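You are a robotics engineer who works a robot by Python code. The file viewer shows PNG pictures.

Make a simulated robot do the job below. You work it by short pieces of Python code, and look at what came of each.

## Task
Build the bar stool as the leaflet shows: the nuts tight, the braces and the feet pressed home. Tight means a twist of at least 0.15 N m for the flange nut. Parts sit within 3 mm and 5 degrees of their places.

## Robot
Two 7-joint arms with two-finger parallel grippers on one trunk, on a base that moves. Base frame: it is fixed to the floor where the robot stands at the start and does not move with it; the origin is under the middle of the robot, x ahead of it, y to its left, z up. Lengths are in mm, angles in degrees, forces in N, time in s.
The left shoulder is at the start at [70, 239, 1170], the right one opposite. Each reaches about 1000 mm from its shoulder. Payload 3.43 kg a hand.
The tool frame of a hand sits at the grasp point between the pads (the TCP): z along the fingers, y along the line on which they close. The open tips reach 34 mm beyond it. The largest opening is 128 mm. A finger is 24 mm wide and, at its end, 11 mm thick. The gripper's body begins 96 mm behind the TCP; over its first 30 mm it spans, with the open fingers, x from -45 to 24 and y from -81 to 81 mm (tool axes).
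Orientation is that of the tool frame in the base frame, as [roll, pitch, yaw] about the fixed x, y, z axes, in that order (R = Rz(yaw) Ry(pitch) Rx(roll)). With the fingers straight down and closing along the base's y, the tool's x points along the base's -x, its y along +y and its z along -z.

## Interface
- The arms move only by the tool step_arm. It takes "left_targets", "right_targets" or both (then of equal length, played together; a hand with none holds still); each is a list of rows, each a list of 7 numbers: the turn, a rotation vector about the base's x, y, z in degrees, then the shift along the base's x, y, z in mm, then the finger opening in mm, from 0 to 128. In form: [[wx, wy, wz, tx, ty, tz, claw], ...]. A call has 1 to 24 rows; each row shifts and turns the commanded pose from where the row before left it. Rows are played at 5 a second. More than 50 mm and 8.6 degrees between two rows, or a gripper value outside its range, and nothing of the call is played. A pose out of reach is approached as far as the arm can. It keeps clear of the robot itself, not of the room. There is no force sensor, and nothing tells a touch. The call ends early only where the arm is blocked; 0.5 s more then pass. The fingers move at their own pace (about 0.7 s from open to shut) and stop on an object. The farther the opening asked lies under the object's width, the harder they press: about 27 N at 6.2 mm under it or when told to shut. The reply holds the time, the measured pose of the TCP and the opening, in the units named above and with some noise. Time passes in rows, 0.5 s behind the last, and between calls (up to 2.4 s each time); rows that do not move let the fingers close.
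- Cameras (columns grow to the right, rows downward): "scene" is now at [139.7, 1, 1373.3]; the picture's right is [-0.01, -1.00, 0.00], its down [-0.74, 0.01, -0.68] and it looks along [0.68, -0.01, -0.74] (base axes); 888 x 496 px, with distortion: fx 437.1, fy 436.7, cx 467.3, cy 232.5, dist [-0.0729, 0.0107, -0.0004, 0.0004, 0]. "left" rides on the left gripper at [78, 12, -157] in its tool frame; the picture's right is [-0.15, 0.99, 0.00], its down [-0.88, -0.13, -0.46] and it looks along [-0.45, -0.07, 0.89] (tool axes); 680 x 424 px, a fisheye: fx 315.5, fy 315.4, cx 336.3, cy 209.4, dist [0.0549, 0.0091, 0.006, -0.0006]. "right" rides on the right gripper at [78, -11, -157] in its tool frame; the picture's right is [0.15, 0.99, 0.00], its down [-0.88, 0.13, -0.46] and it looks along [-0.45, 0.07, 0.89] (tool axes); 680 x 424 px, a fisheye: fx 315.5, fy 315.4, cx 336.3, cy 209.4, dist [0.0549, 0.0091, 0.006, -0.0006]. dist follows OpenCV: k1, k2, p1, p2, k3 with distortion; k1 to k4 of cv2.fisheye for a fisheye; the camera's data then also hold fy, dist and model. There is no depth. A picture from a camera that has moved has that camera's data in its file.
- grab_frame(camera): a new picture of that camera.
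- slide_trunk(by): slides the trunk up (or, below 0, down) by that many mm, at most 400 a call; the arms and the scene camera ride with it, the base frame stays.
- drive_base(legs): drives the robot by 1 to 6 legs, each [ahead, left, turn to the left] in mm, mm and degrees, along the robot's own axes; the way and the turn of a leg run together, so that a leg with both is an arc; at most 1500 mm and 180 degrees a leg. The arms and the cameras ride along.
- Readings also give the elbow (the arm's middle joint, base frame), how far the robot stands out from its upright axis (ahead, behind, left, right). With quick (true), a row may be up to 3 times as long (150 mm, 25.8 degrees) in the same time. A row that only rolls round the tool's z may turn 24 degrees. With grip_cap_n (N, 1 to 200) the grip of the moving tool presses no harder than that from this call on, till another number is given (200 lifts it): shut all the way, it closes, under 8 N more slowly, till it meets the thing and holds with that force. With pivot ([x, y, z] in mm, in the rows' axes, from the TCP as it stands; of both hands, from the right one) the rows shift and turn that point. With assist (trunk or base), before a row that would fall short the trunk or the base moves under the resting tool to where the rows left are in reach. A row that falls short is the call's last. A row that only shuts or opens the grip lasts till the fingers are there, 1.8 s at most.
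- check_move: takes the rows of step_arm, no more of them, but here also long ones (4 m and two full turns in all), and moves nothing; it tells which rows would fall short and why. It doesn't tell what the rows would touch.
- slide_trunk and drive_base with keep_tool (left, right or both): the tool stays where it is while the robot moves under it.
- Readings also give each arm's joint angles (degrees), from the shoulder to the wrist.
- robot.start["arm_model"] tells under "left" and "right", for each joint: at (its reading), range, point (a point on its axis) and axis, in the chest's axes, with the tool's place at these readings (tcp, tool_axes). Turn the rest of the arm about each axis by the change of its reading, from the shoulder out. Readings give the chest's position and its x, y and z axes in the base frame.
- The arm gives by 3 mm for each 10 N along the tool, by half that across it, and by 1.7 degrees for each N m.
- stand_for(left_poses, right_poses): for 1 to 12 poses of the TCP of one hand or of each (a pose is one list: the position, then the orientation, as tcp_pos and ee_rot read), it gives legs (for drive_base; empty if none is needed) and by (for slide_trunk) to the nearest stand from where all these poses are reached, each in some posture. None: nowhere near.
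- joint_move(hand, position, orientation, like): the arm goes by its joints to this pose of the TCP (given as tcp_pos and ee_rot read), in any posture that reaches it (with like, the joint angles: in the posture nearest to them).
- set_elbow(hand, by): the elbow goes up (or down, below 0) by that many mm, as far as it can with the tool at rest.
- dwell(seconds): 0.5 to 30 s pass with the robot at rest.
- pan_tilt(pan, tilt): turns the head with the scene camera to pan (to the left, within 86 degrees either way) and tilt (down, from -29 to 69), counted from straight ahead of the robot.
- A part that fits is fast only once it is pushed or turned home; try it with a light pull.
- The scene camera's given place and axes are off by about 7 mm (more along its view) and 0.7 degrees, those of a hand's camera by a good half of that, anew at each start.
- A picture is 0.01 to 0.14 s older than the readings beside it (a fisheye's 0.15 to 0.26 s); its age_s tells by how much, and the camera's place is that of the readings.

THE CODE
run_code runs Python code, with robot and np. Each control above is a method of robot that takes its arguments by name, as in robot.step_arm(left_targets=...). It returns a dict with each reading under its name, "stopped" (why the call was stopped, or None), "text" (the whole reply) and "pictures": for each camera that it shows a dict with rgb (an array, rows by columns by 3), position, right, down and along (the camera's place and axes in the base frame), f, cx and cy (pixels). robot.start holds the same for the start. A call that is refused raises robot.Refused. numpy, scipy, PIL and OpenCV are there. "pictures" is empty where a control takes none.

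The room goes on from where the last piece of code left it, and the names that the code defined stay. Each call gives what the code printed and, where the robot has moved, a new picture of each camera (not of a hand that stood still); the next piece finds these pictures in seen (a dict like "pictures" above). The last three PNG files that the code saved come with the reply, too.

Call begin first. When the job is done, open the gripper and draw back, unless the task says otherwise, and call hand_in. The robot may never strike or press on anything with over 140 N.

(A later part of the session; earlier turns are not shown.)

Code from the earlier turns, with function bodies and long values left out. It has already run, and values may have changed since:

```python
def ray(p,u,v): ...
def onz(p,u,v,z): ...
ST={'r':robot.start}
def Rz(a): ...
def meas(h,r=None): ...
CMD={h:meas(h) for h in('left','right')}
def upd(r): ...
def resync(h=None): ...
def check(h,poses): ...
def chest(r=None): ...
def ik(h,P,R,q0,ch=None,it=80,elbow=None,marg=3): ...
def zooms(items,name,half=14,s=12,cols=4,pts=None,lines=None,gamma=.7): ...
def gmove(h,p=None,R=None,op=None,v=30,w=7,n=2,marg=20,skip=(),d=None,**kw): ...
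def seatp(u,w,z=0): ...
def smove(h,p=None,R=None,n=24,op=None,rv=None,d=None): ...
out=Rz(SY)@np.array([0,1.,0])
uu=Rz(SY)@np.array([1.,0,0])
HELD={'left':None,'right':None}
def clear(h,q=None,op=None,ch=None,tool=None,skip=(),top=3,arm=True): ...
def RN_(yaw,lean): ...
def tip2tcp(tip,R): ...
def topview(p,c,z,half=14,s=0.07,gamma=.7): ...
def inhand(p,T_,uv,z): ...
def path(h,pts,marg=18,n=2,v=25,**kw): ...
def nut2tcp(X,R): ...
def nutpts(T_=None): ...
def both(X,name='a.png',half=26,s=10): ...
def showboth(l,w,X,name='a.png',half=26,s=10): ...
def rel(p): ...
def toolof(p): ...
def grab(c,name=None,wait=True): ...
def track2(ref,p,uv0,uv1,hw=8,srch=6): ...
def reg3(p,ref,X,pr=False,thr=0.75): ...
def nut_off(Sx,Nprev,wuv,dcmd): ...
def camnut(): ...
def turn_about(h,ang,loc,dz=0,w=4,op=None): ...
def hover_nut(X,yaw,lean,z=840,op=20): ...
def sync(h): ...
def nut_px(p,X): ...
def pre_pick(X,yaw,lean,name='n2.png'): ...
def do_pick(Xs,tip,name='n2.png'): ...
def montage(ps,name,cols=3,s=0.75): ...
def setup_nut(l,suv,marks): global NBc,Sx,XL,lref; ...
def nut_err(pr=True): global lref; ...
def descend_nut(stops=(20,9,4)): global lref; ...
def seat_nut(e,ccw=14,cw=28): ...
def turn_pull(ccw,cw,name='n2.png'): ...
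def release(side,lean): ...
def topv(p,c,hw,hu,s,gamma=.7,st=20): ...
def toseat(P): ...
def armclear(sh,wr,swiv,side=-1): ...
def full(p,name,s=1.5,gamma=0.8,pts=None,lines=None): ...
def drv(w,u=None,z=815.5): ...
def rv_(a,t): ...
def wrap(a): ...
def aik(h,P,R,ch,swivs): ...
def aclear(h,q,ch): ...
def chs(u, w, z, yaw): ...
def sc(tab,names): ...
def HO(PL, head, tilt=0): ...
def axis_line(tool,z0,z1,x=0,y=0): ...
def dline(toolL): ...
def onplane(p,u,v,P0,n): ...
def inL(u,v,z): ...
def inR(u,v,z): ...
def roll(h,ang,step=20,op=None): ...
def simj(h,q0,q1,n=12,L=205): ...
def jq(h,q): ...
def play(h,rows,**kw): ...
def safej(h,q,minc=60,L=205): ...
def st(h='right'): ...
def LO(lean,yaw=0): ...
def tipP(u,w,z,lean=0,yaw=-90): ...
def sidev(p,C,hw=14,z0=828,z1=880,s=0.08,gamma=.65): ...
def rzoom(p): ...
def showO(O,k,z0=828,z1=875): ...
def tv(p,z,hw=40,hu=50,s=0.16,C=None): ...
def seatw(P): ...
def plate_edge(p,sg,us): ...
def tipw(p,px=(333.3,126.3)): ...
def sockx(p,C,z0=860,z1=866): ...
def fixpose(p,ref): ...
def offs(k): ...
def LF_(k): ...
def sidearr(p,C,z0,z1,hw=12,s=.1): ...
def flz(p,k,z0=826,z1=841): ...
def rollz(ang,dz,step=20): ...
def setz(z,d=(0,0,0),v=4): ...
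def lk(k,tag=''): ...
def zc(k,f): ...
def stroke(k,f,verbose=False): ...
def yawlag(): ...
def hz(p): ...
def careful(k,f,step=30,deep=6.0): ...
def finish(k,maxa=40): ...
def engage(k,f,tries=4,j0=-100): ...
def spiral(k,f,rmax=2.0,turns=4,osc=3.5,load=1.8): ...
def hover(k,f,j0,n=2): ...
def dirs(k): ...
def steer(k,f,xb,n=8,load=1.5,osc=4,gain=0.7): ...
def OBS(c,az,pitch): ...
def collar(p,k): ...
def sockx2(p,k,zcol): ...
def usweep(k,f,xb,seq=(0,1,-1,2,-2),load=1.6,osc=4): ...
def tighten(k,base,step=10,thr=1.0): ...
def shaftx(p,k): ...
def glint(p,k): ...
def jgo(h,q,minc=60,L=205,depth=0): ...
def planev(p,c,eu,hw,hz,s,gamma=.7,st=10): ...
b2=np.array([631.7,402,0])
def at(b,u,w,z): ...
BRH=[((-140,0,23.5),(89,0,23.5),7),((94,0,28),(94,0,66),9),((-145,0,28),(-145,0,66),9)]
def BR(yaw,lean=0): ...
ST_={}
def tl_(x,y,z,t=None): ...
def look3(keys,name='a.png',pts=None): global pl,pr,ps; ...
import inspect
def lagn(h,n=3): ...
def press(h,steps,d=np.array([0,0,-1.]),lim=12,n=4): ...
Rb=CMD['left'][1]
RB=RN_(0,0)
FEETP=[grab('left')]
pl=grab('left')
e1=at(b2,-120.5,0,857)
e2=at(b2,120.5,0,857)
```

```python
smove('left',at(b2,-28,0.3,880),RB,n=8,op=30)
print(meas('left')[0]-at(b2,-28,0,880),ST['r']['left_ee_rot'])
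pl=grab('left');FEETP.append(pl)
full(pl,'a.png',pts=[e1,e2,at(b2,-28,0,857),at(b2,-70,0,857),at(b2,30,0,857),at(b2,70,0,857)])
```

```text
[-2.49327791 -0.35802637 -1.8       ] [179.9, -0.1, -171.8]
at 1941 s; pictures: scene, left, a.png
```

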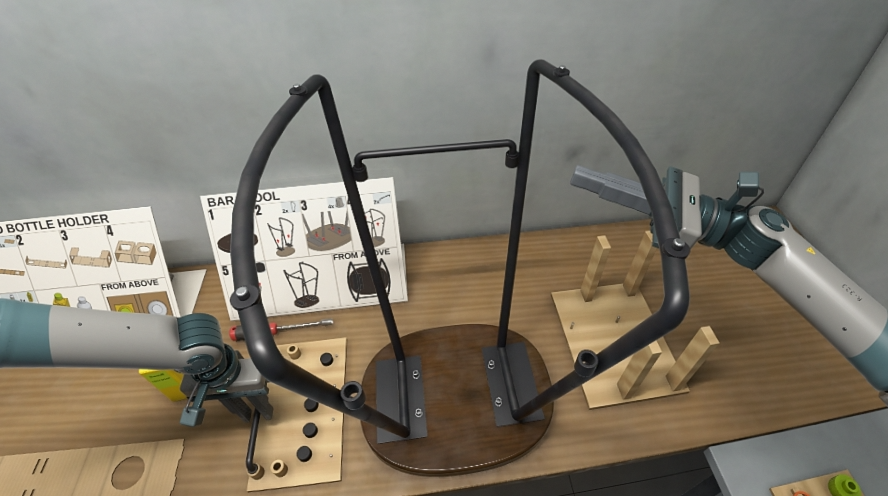

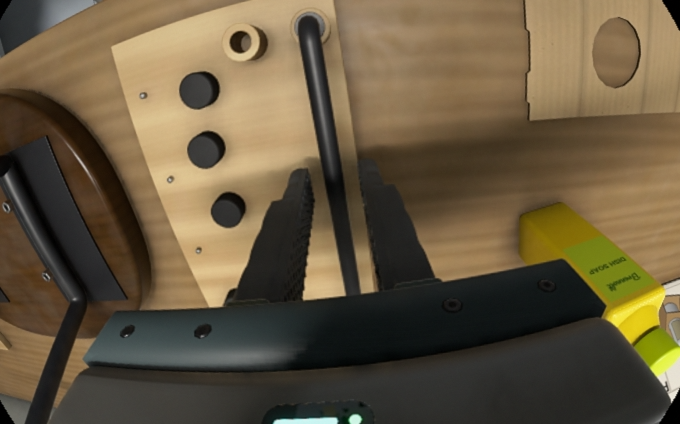

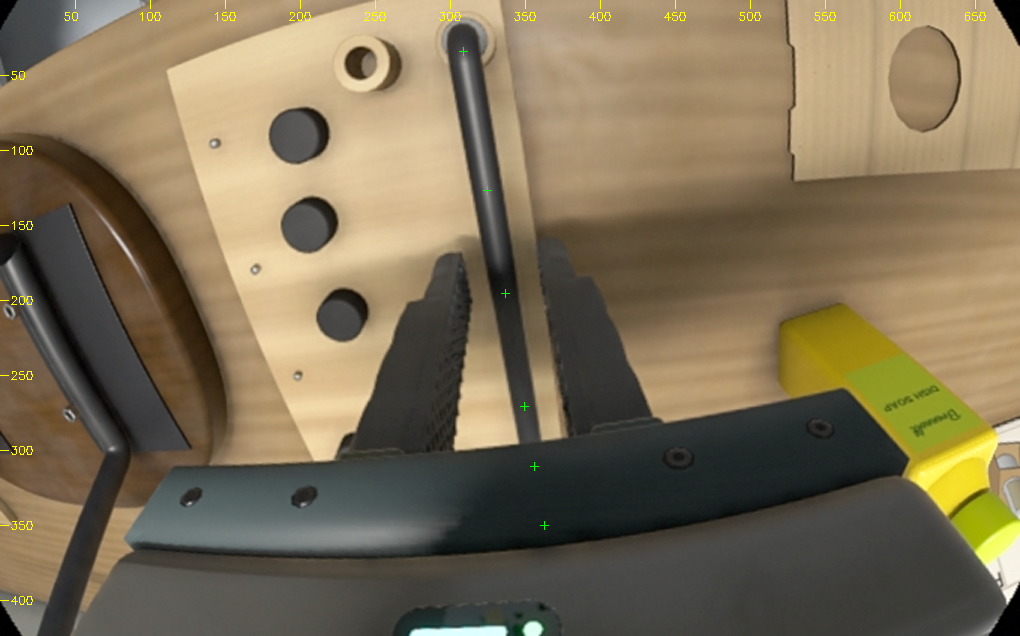

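```python
smove('left',op=14,n=3)
r=smove('left',op=0,n=4)
print(ST['r']['left_opening'] if 'left_opening' in ST['r'] else [k for k in ST['r'] if 'left' in k], meas('left')[0]-at(b2,-28,0,880))
r=smove('left',d=[0,0,12],n=6,op=0);print((meas('left')[0]-CMD['left'][0]).round(1))
r=smove('left',d=[0,0,45],n=10,op=0);print((meas('left')[0]-CMD['left'][0]).round(1),r['text'][:400])
HELD['left']=BRH
pl=grab('left');ps=grab('scene')
zooms([(pl,(310,30)),(pl,(335,180)),(ps,(255,455))],'a.png',half=35,s=8,cols=3)
```

```text
11.4 [-2.19327791  0.14197363 -1.7       ]
[-0.6 -1.5 -0.7]
[-1.9 -2.1 -0. ] clock: 1946.7
left_tcp_pos: [602.0, 396.2, 937.0]
left_ee_rot: [179.9, -0.4, -171.8]
left_opening: 11.4
left_joint angles: [78.5, 61.2, -123.4, 110.1, 65.7, -52.5, 67.2]
left_elbow: [440.9, 600.5, 1393.3]
right_tcp_pos: [773.2, -186.0, 1278.7]
right_ee_rot: [-1.4, -82.2, -108.0]
right_opening: 0.0
right_joint angles: [30.9, 50.6, -36.0, 101.1, -28.9, 38.7, -87.9]
right_elbow: [390.7, -558.2, 1222.
at 1948 s; pictures: scene, left, a.png
```

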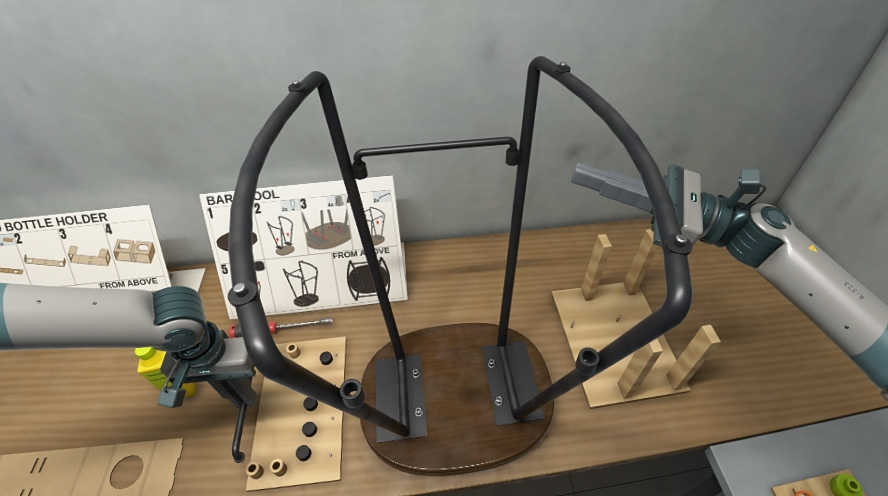

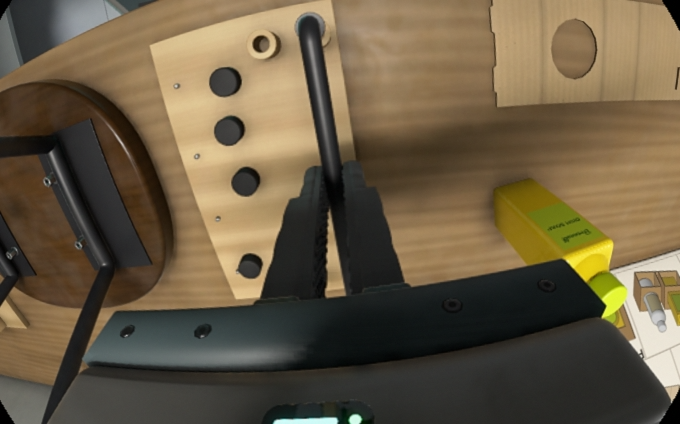

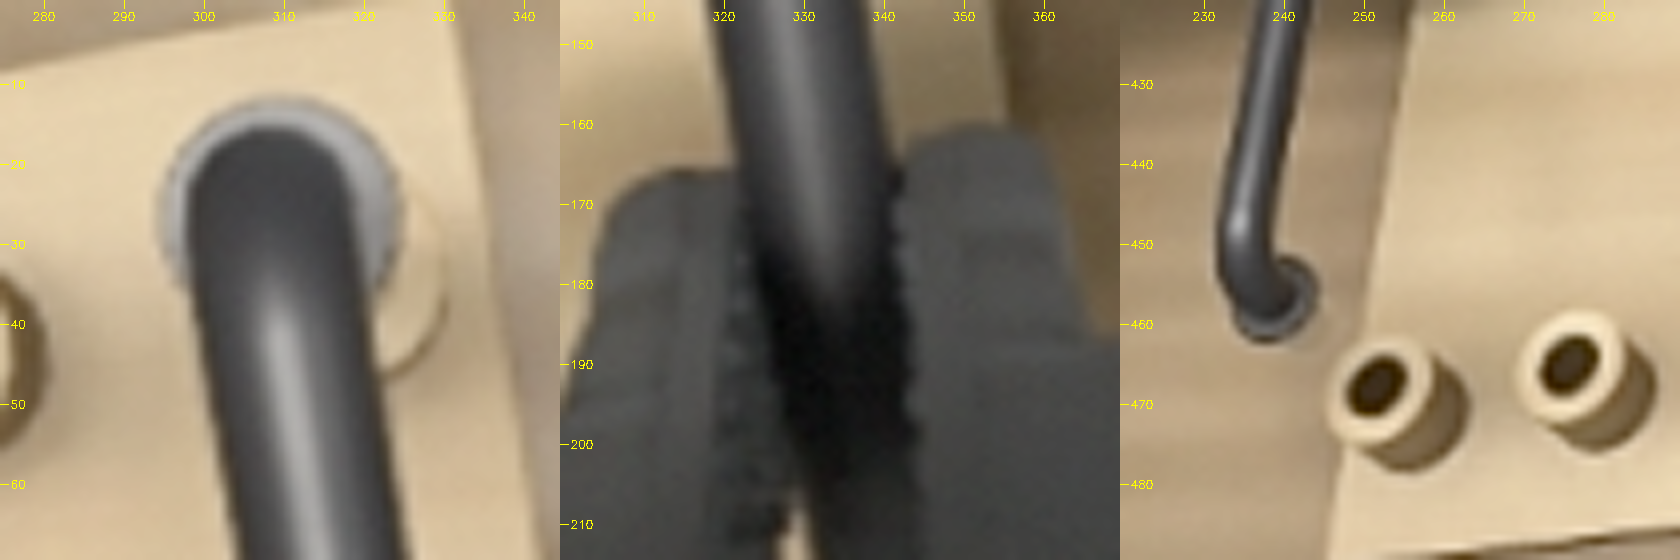

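```python
ok=path('left',[(seatp(0,375,200),RB),(seatp(0,370,300),RB)])
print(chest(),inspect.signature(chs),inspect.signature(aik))
```

```text
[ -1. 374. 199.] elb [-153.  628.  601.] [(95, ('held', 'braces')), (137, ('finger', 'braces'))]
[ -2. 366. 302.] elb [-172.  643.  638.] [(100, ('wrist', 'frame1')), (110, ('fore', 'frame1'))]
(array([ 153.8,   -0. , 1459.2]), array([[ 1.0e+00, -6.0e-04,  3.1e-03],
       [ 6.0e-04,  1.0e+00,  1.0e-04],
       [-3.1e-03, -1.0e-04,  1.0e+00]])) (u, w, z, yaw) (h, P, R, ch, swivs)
at 1953 s; pictures: scene, left
```

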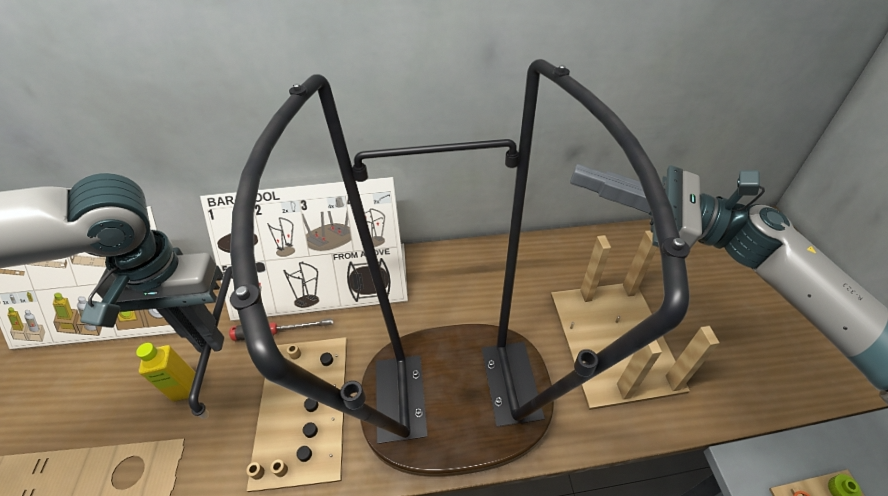

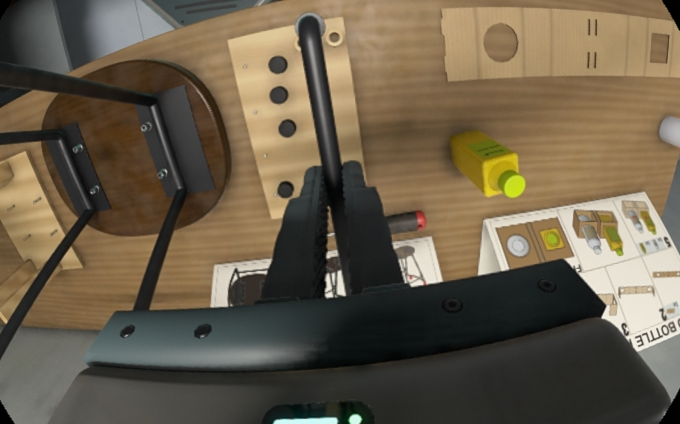

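```python
ok=path('left',[(seatp(0,370,500),RB),(seatp(10,340,675),RB)])
st('left')
if ok:
    r=robot.set_elbow(hand='left',by=90);upd(r);st('left')
    ok=path('left',[(seatp(-15,280,690),RB),(seatp(-15,120,690),RB),(seatp(0,35,690),RB)])
st('left');print(clear('right'))
```

```text
[ -2. 368. 499.] elb [-194.  645.  703.] [(91, ('body', 'frame1')), (131, ('finger', 'frame1'))]
[  7. 338. 675.] elb [-168.  602.  787.] [(129, ('held', 'frame1')), (130, ('finger', 'frame1'))]
J [ 130   59  -96  109  119 -109   62] elb [ 413  592 1617] tcp [624.1, 355.6, 1505.1] [179.9, -0.3, -171.8] ch 1461.9
J [ 156   52 -134  109  127  -92   51] elb [ 354  562 1708] tcp [623.7, 355.5, 1505.1] [179.9, -0.1, -171.8] ch 1461.6
[-16. 278. 689.] elb [-201.  562.  880.] [(84, ('held', 'frame1')), (97, ('finger', 'frame1'))]
[-17. 120. 690.] elb [-145.  435.  935.] [(69, ('held', 'frame1')), (103, ('finger', 'frame1'))]
[ -4.  35. 690.] elb [-125.  355.  942.] [(132, ('held', 'frame1')), (159, ('upper', 'frame1'))]
J [ 141   19 -113   98  136  -83   74] elb [ 491  353 1772] tcp [657.0, 53.6, 1520.0] [-180.0, -0.1, -171.8] ch 1461.5
[(83, ('finger', 'frame2')), (117, ('body', 'frame2')), (137, ('cam', 'frame2'))]
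at 1973 s; pictures: scene, left
```

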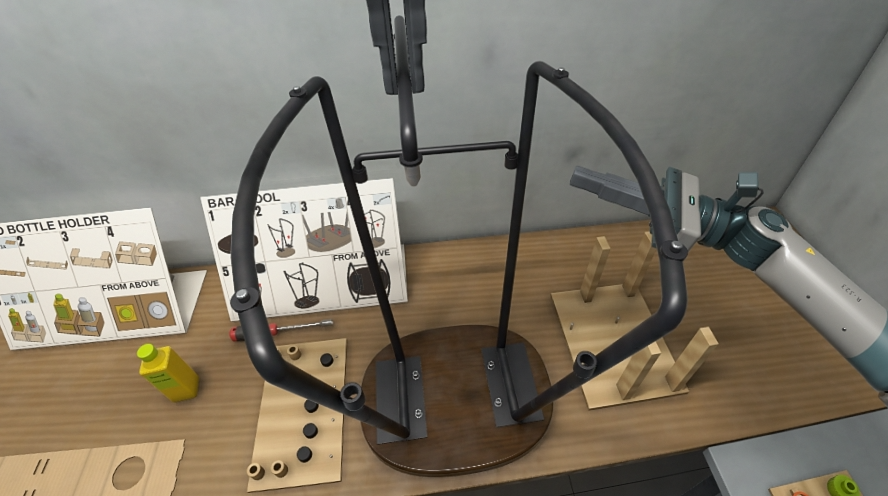

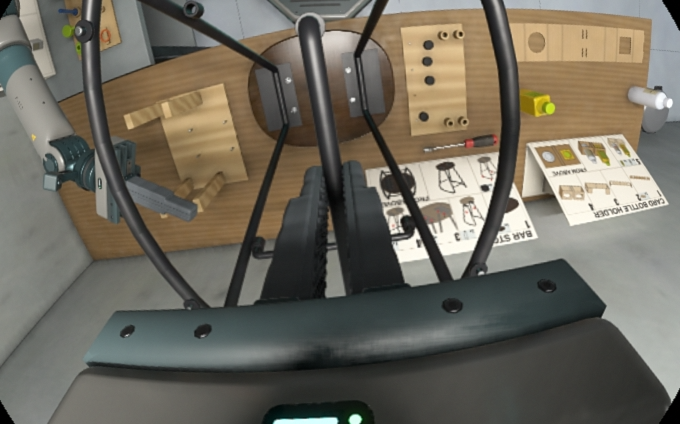

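```python
ok=path('left',[(seatp(0,15,680),BR(-90))])
if ok:
    r=robot.drive_base(legs=[[-120,0,0]]);upd(r);print(r['stopped']);resync()
    print([ (k,v) for k,v in ST['r'].items() if 'base' in k or 'chest' in k])
    st('left');st('right');print(toseat(meas('left')[0]),toseat(meas('right')[0]),clear('left'),clear('right'))
    P,R=OBS((-50,-380,505),88,-8)
    print(check('right',[(P,R)])['text'])
    q,e=ik('right',P,R,ST['r']['right_joint angles']);print(q.round(),e,clear('right',q=q))
```

```text
[ -3.  13. 680.] elb [-63. 347. 876.] [(69, ('held', 'frame2')), (91, ('held', 'frame1'))]
None
[('chest position', [38.9, -1.0, 1461.5]), ('chest axes', [[1.0, 0.0, -0.0057], [0.0, 1.0, 0.0011], [0.0057, -0.0011, 1.0]])]
J [126  20 -94  97 125 -94  -4] elb [ 433  354 1705] tcp [544.6, 32.9, 1506.9] [-179.7, -0.1, 98.3] ch 1461.5
J [ 30  50 -36 101 -29  39 -88] elb [ 267 -556 1226] tcp [657.7, -187.5, 1279.3] [-2.5, -82.1, -107.1] ch 1461.5
[-117.91325979   30.50365804  676.6       ] [ -37.81399975 -203.9145122   449.        ] [(59, ('held', 'frame1')), (67, ('held', 'frame2')), (145, ('finger', 'frame1'))] [(93, ('finger', 'frame2')), (109, ('body', 'frame2')), (136, ('cam', 'frame2'))]
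every row is in reach
every row is in reach
[ 43.  44. -41.  80. -26.  75. -88.] 7.024790209333747e-05 [(91, ('finger', 'frame2')), (141, ('body', 'frame2')), (164, ('cam', 'frame2'))]
at 1983 s; pictures: scene, right, left
```

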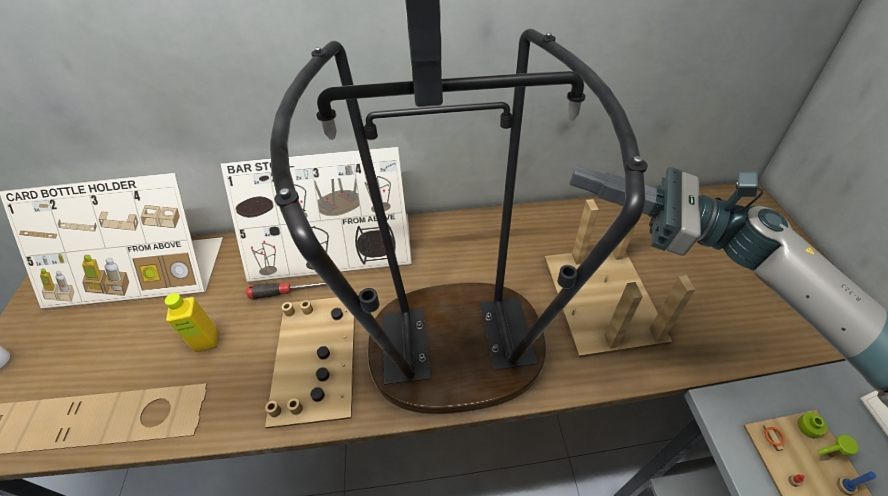

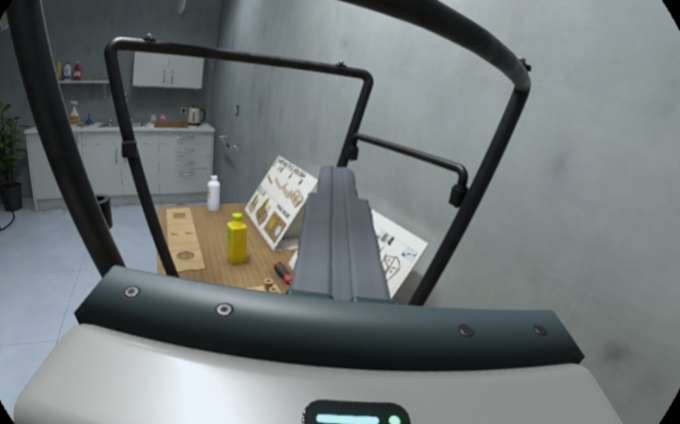

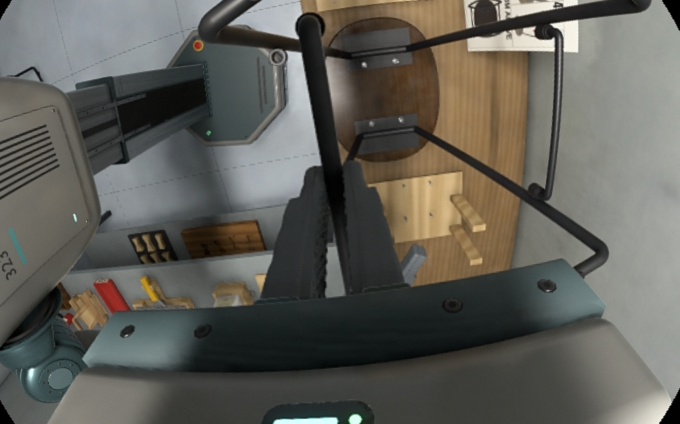

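```python
P,R=OBS((0,-375,500),95,-8)
q,e=ik('right',P,R,ST['r']['right_joint angles']);print(q.round(),e,clear('right',q=q))
r=gmove('right',P,R,marg=25);st('right')
Rb=BR(-90)
ok=path('left',[(seatp(-120,24,580),Rb),(seatp(-177,24,548),Rb)],marg=10)
st('left')
look3(['LN','RN'])
```

```text
[ 50.  37. -45.  66. -27.  88. -88.] 1.0977227161578536e-05 [(97, ('finger', 'frame2')), (139, ('body', 'frame2')), (159, ('cam', 'frame2'))]
J [ 49  37 -44  67 -28  87 -88] elb [ 381 -482 1249] tcp [668.0, -190.2, 1276.4] [1.5, -82.0, -78.3] ch 1462.4
[-122.   24.  581.] elb [-152.  364.  832.] [(47, ('held', 'frame2')), (50, ('held', 'frame1'))]
[-181.   24.  551.] elb [-158.  360.  832.] [(10, ('held', 'frame2')), (13, ('held', 'frame1'))]
J [120  20 -98 117 116 -80  11] elb [ 458  353 1662] tcp [482.7, 17.2, 1380.9] [179.8, -0.1, 98.2] ch 1460.7
at 1992 s; pictures: scene, right, left, a.png
```

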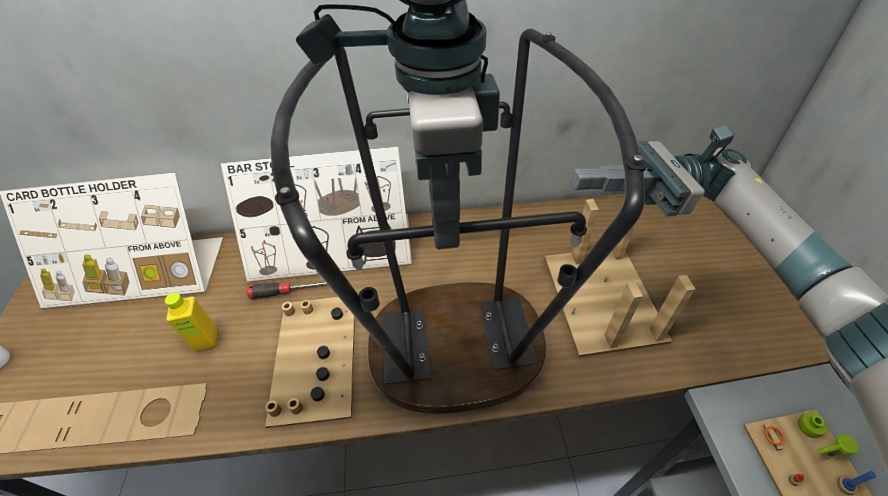

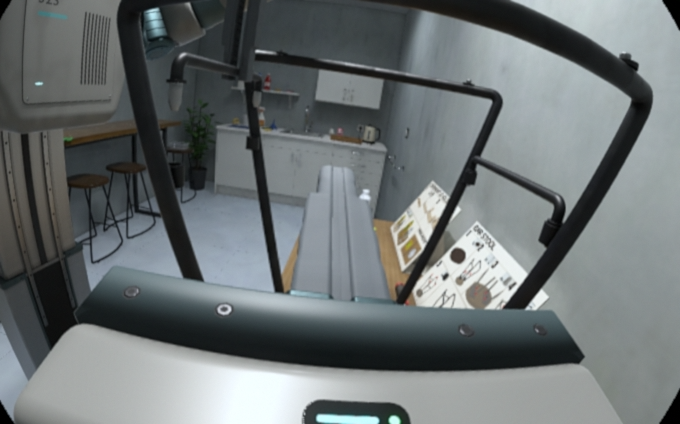

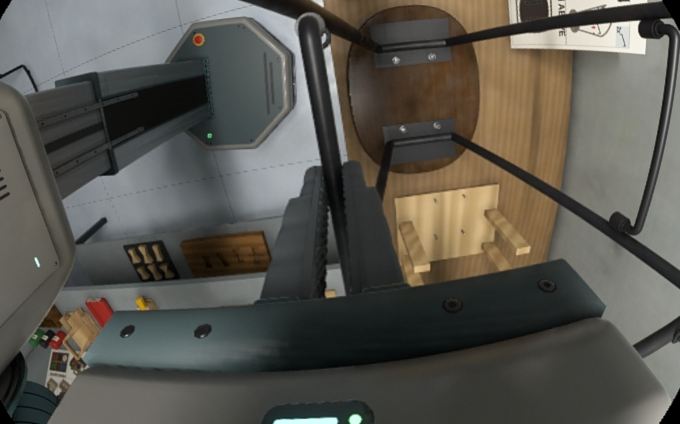

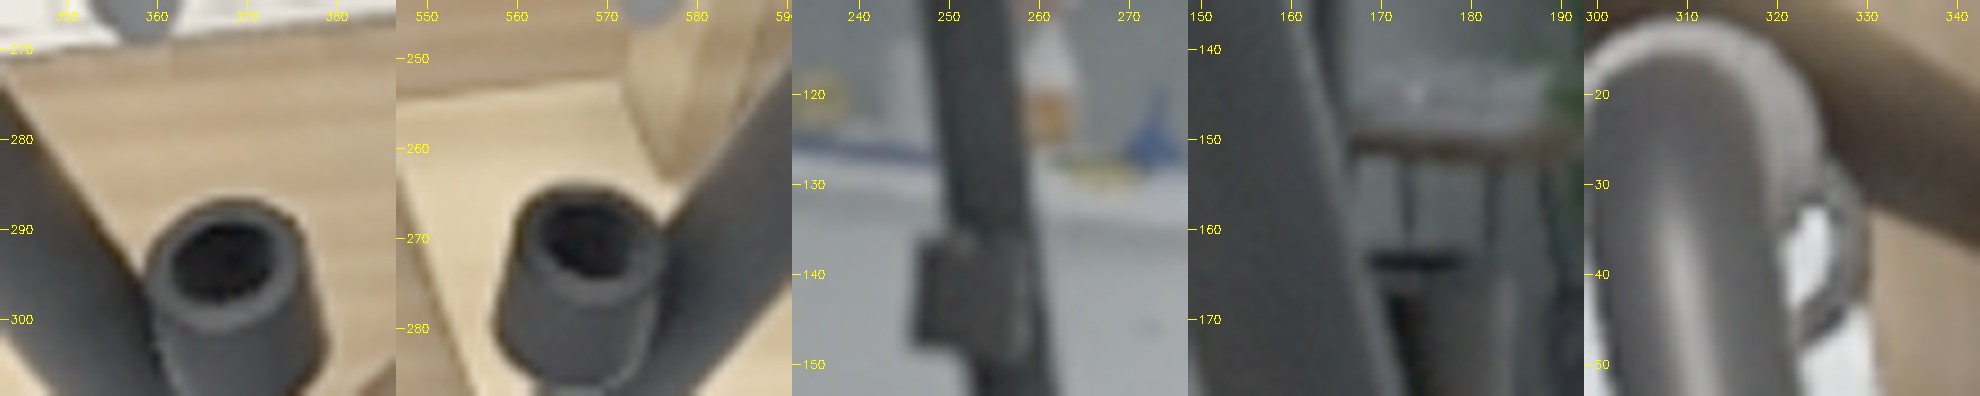

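```python
smove('left',d=uu*3+np.array([0,0,-38]),n=10)
st('left');print(toseat(meas('left')[0]),clear('left'))
ps=grab('scene');pr=grab('right');pl=grab('left')
it=[(ps,ST_[k]+[0,0,10]) for k in ['LN','RN']]+[(pr,ST_[k]+[0,0,10]) for k in ['LN','RN']]+[(pl,ST_['LN'])]
zooms(it,'a.png',half=26,s=8,cols=5,gamma=.5)
```

```text
J [ 117   19 -101  118  112  -77   12] elb [ 474  349 1646] tcp [488.4, 18.7, 1343.7] [179.9, -0.1, 98.2] ch 1461.6
[-175.57446719   24.56521033  513.4       ] [(-5, ('held', 'frame2')), (-4, ('held', 'frame1')), (85, ('finger', 'frame1'))]
at 1996 s; pictures: scene, left
```

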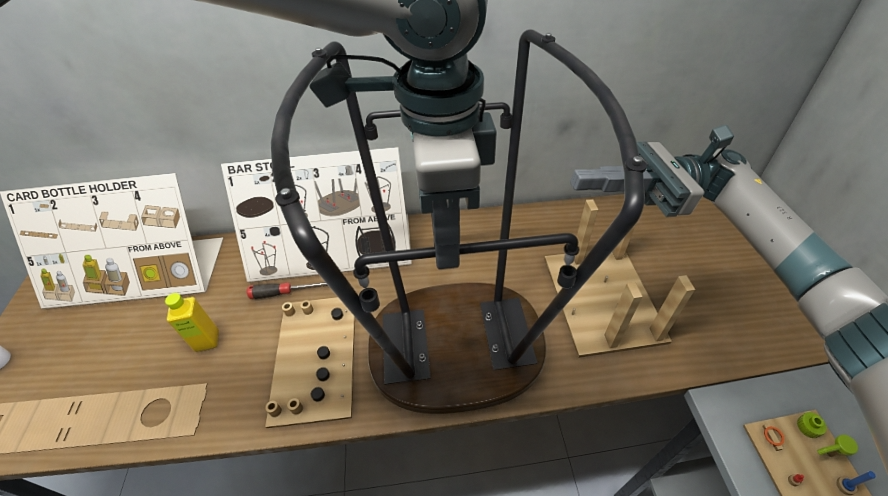

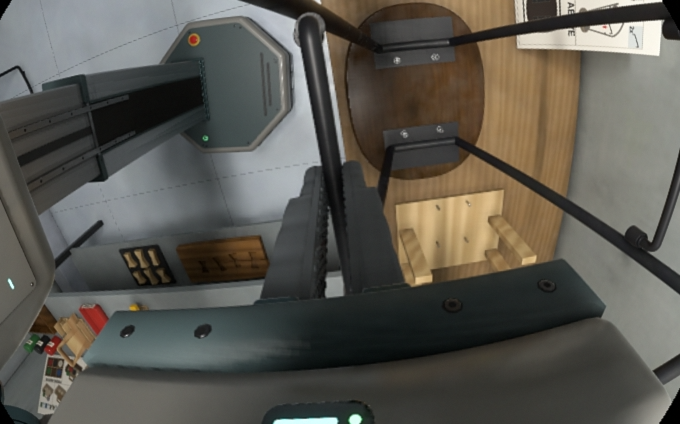

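```python
zooms(it,'a.png',half=26,s=11,cols=3,gamma=.5)
```

```text
at 1996 s; pictures: a.png
```

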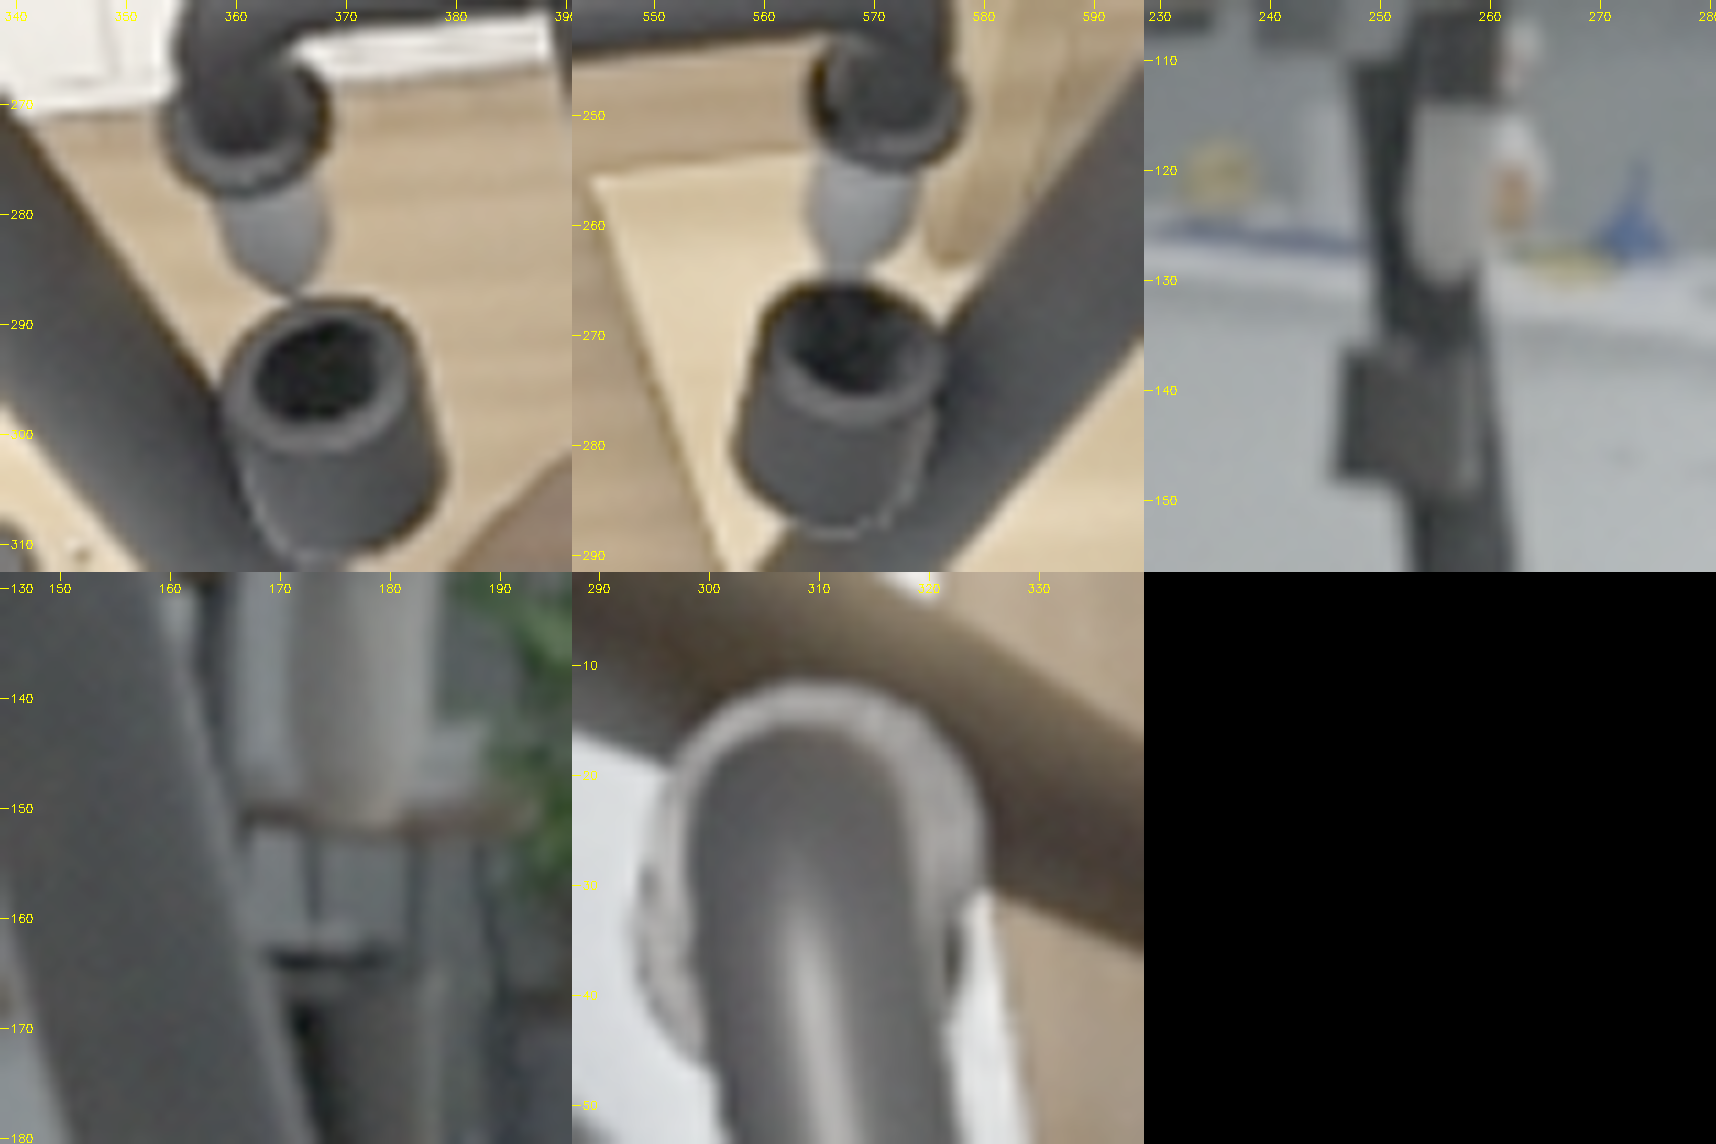

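```python
def tri2(*obs):
    A=np.zeros((3,3));b=np.zeros(3)
    for p,u,v in obs:
        o,d=ray(p,u,v) if isinstance(ray(p,u,v),tuple) else (np.array(p['position']),ray(p,u,v))
        d=d/np.linalg.norm(d);M=np.eye(3)-np.outer(d,d);A+=M;b+=M@o
    return np.linalg.solve(A,b)
tL=tri2((ps,364.7,285.5),(pr,255.8,130));mL=tri2((ps,367.4,294.2),(pr,252.5,136.5))
tR=tri2((ps,567.3,263.5),(pr,177.5,153));mR=tri2((ps,567.8,271),(pr,176,165))
print(toseat(tL).round(1),toseat(mL).round(1),(toseat(mL)-toseat(tL)).round(1))
print(toseat(tR).round(1),toseat(mR).round(1),(toseat(mR)-toseat(tR)).round(1))
z0=meas('left')[0][2]
a=onz(pl,310,26.5,z0-44);b_=onz(pl,308.5,34,seatp(0,0,431)[2]);print(toseat(a).round(1),toseat(b_).round(1))
```

```text
[-175.   122.2  442.4] [-179.3  121.   431.4] [ -4.3  -1.2 -11. ]
[-175.6 -118.6  442.7] [-177.4 -119.9  431.4] [ -1.8  -1.3 -11.2]
[-176.8  119.7  469.5] [-180.9  118.6  431. ]
at 1996 s; pictures: none, as the robot has not moved
```

```python
smove('left',R=Rz(0.55)@CMD['left'][1],d=-uu*3.0-out*1.0+np.array([0,0,-8]),n=6)
st('left');print(toseat(meas('left')[0]))
def lookN(name='a.png'):
    global ps,pr,pl
    ps=grab('scene');pr=grab('right');pl=grab('left')
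    it=[(ps,ST_[k]+[0,0,8]) for k in ['LN','RN']]+[(pr,ST_[k]+[0,0,8]) for k in ['LN','RN']]+[(pl,ST_['LN'])]
    zooms(it,name,half=22,s=9,cols=5,gamma=.5)
lookN()
```

```text
J [ 117   19 -102  119  111  -76   14] elb [ 476  351 1643] tcp [485.0, 16.1, 1336.3] [179.5, -0.2, 98.8] ch 1461.6
[-179.31418099   22.48325437  506.        ]
at 1999 s; pictures: scene, left, a.png
```

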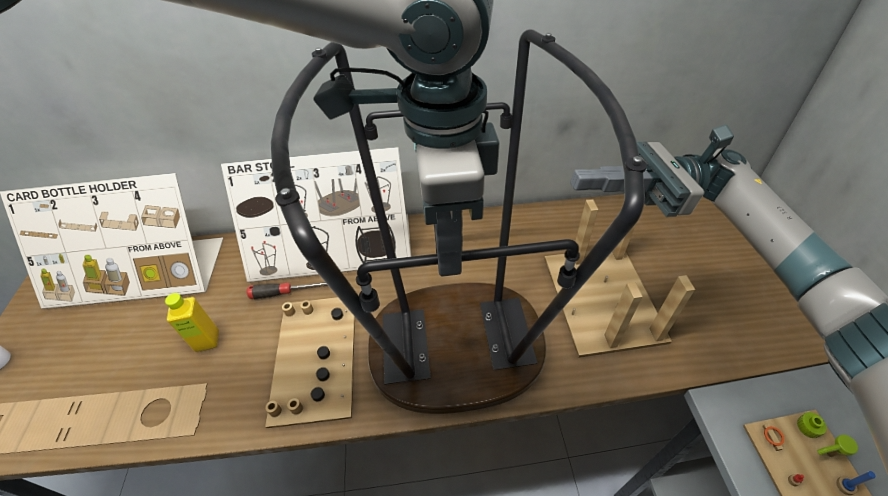

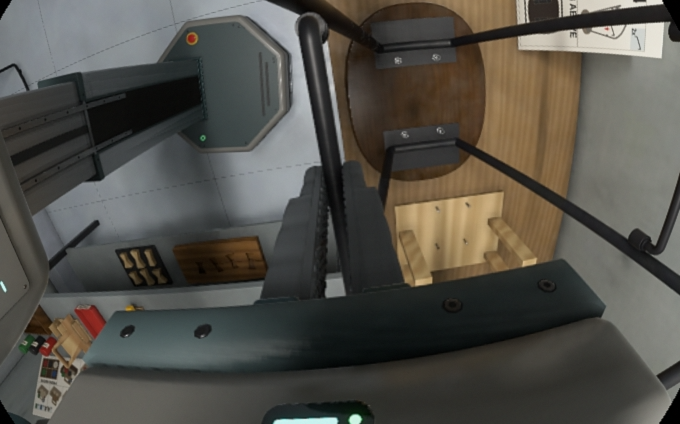

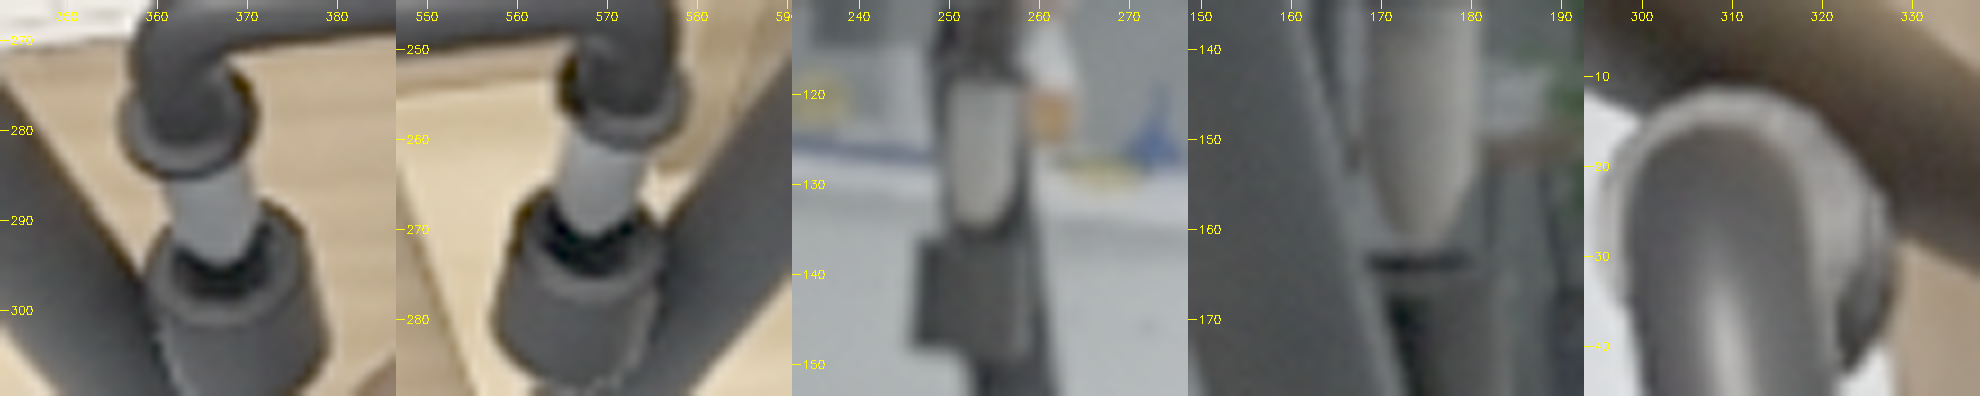

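```python
press('left',[6,5,5,5,4],lim=4)
lookN()
```

```text
lag [-2.4 -1.2  5.3] [-179.6   22.1  501.3] [179.5, -0.2, 98.7] None
at 2002 s; pictures: scene, left, a.png
```

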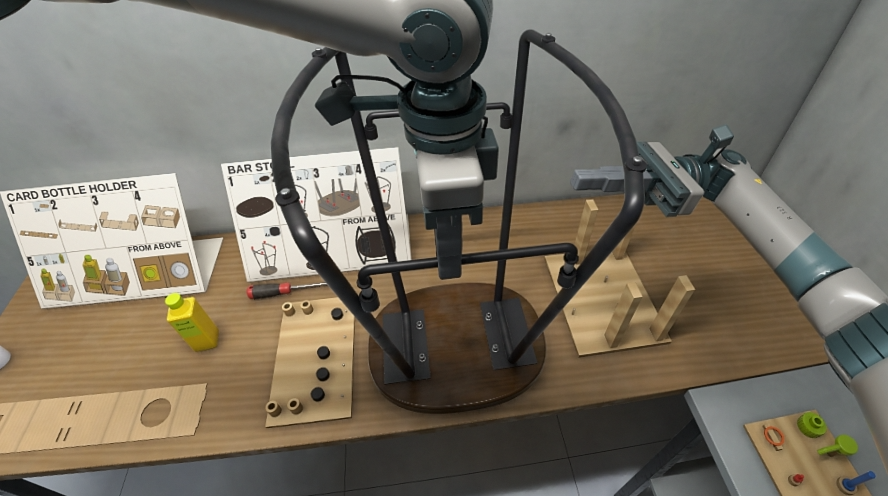

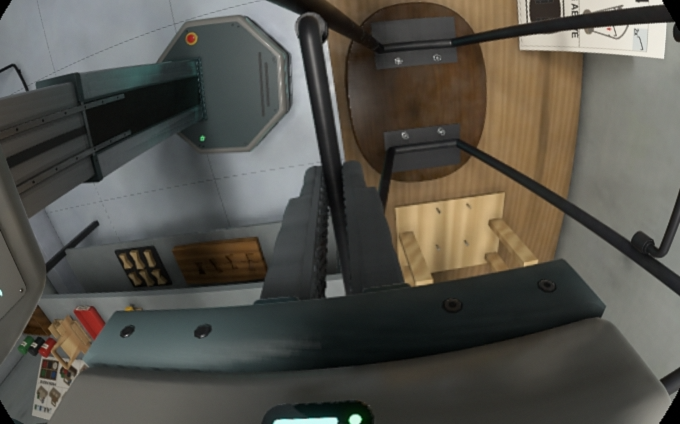

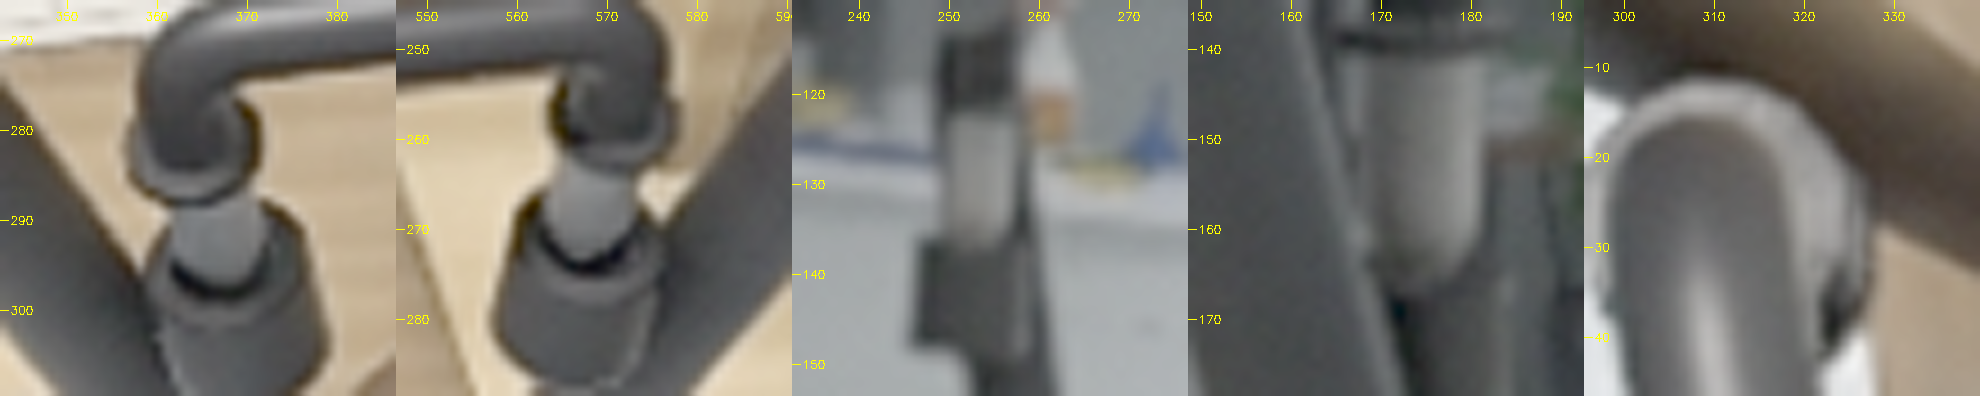

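```python
press('left',[5,5,5,5,3,3],lim=8.5)
lookN()
```

```text
lag [-2.9 -1.8  4.1] [-180.2   21.6  495.1] [179.5, -0.2, 98.7] None
  lag [-1.3 -2.   3.3] [-178.6   21.2  489.3] [179.6, -0.1, 98.6] None
  lag [-3.6 -0.5  4.5] [-180.7   23.   485.5] [179.5, -0.3, 98.6] None
  lag [-1.4 -0.8  3.4] [-178.5   22.4  479.4] [179.7, 0.1, 98.6] None
  lag [-3.6 -0.2  5.1] [-180.6   23.3  478.1] [179.7, 0.1, 98.8] None
  lag [-3.6 -0.2  8.1] [-180.6   23.3  478.1] [179.7, 0.1, 98.8] None
at 2009 s; pictures: scene, left, a.png
```

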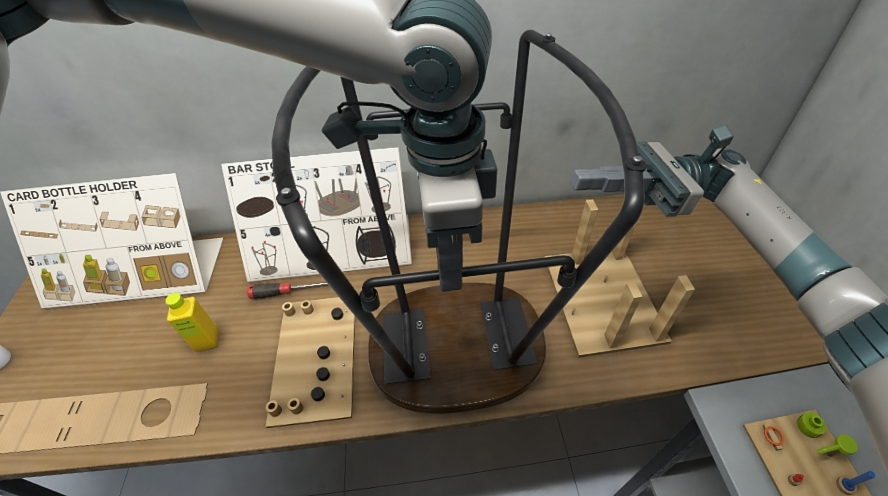

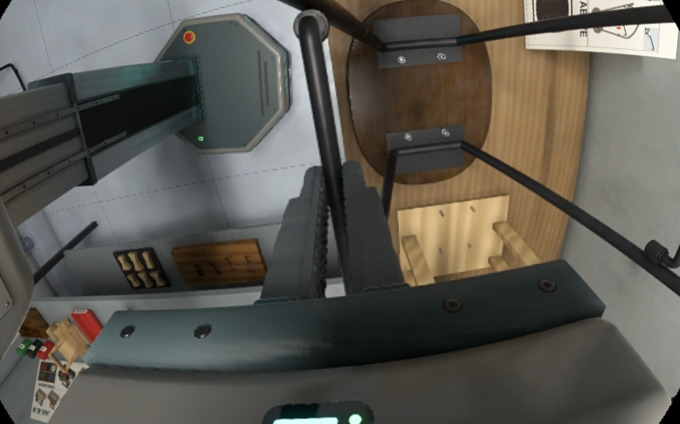

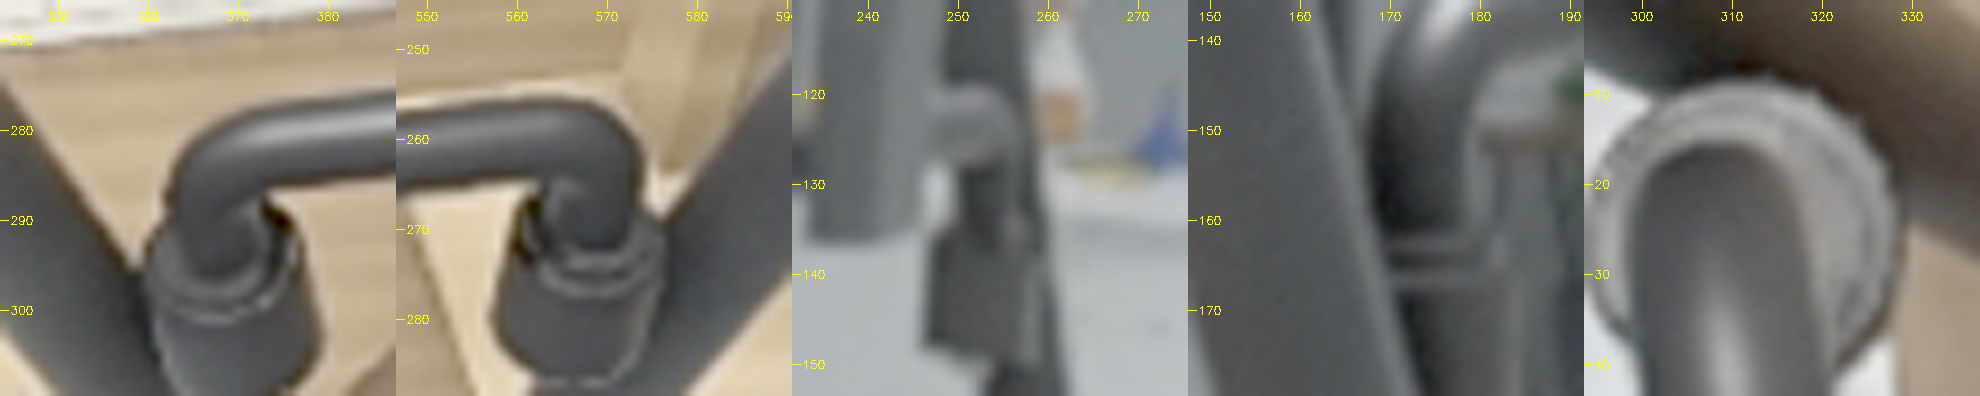

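```python
press('left',[3,2.5],lim=14)
lookN('a.png')
z=meas('left')[0][2]
smove('left',d=[0,0,z-CMD['left'][0][2]-3.7+3.5],n=8)
print('pull',(meas('left')[0]-CMD['left'][0]).round(1),toseat(meas('left')[0]).round(1))
lookN('b.png')
```

```text
lag [-3.6 -0.2 11. ] [-180.6   23.3  478. ] [179.6, 0.1, 98.8] None
  lag [-2.8 -1.1 12.8] [-180.    22.3  477.3] [179.5, 0.3, 98.7] None
pull [-2.5 -0.9  4.3] [-179.6   22.4  481.3]
at 2016 s; pictures: scene, a.png, b.png
```

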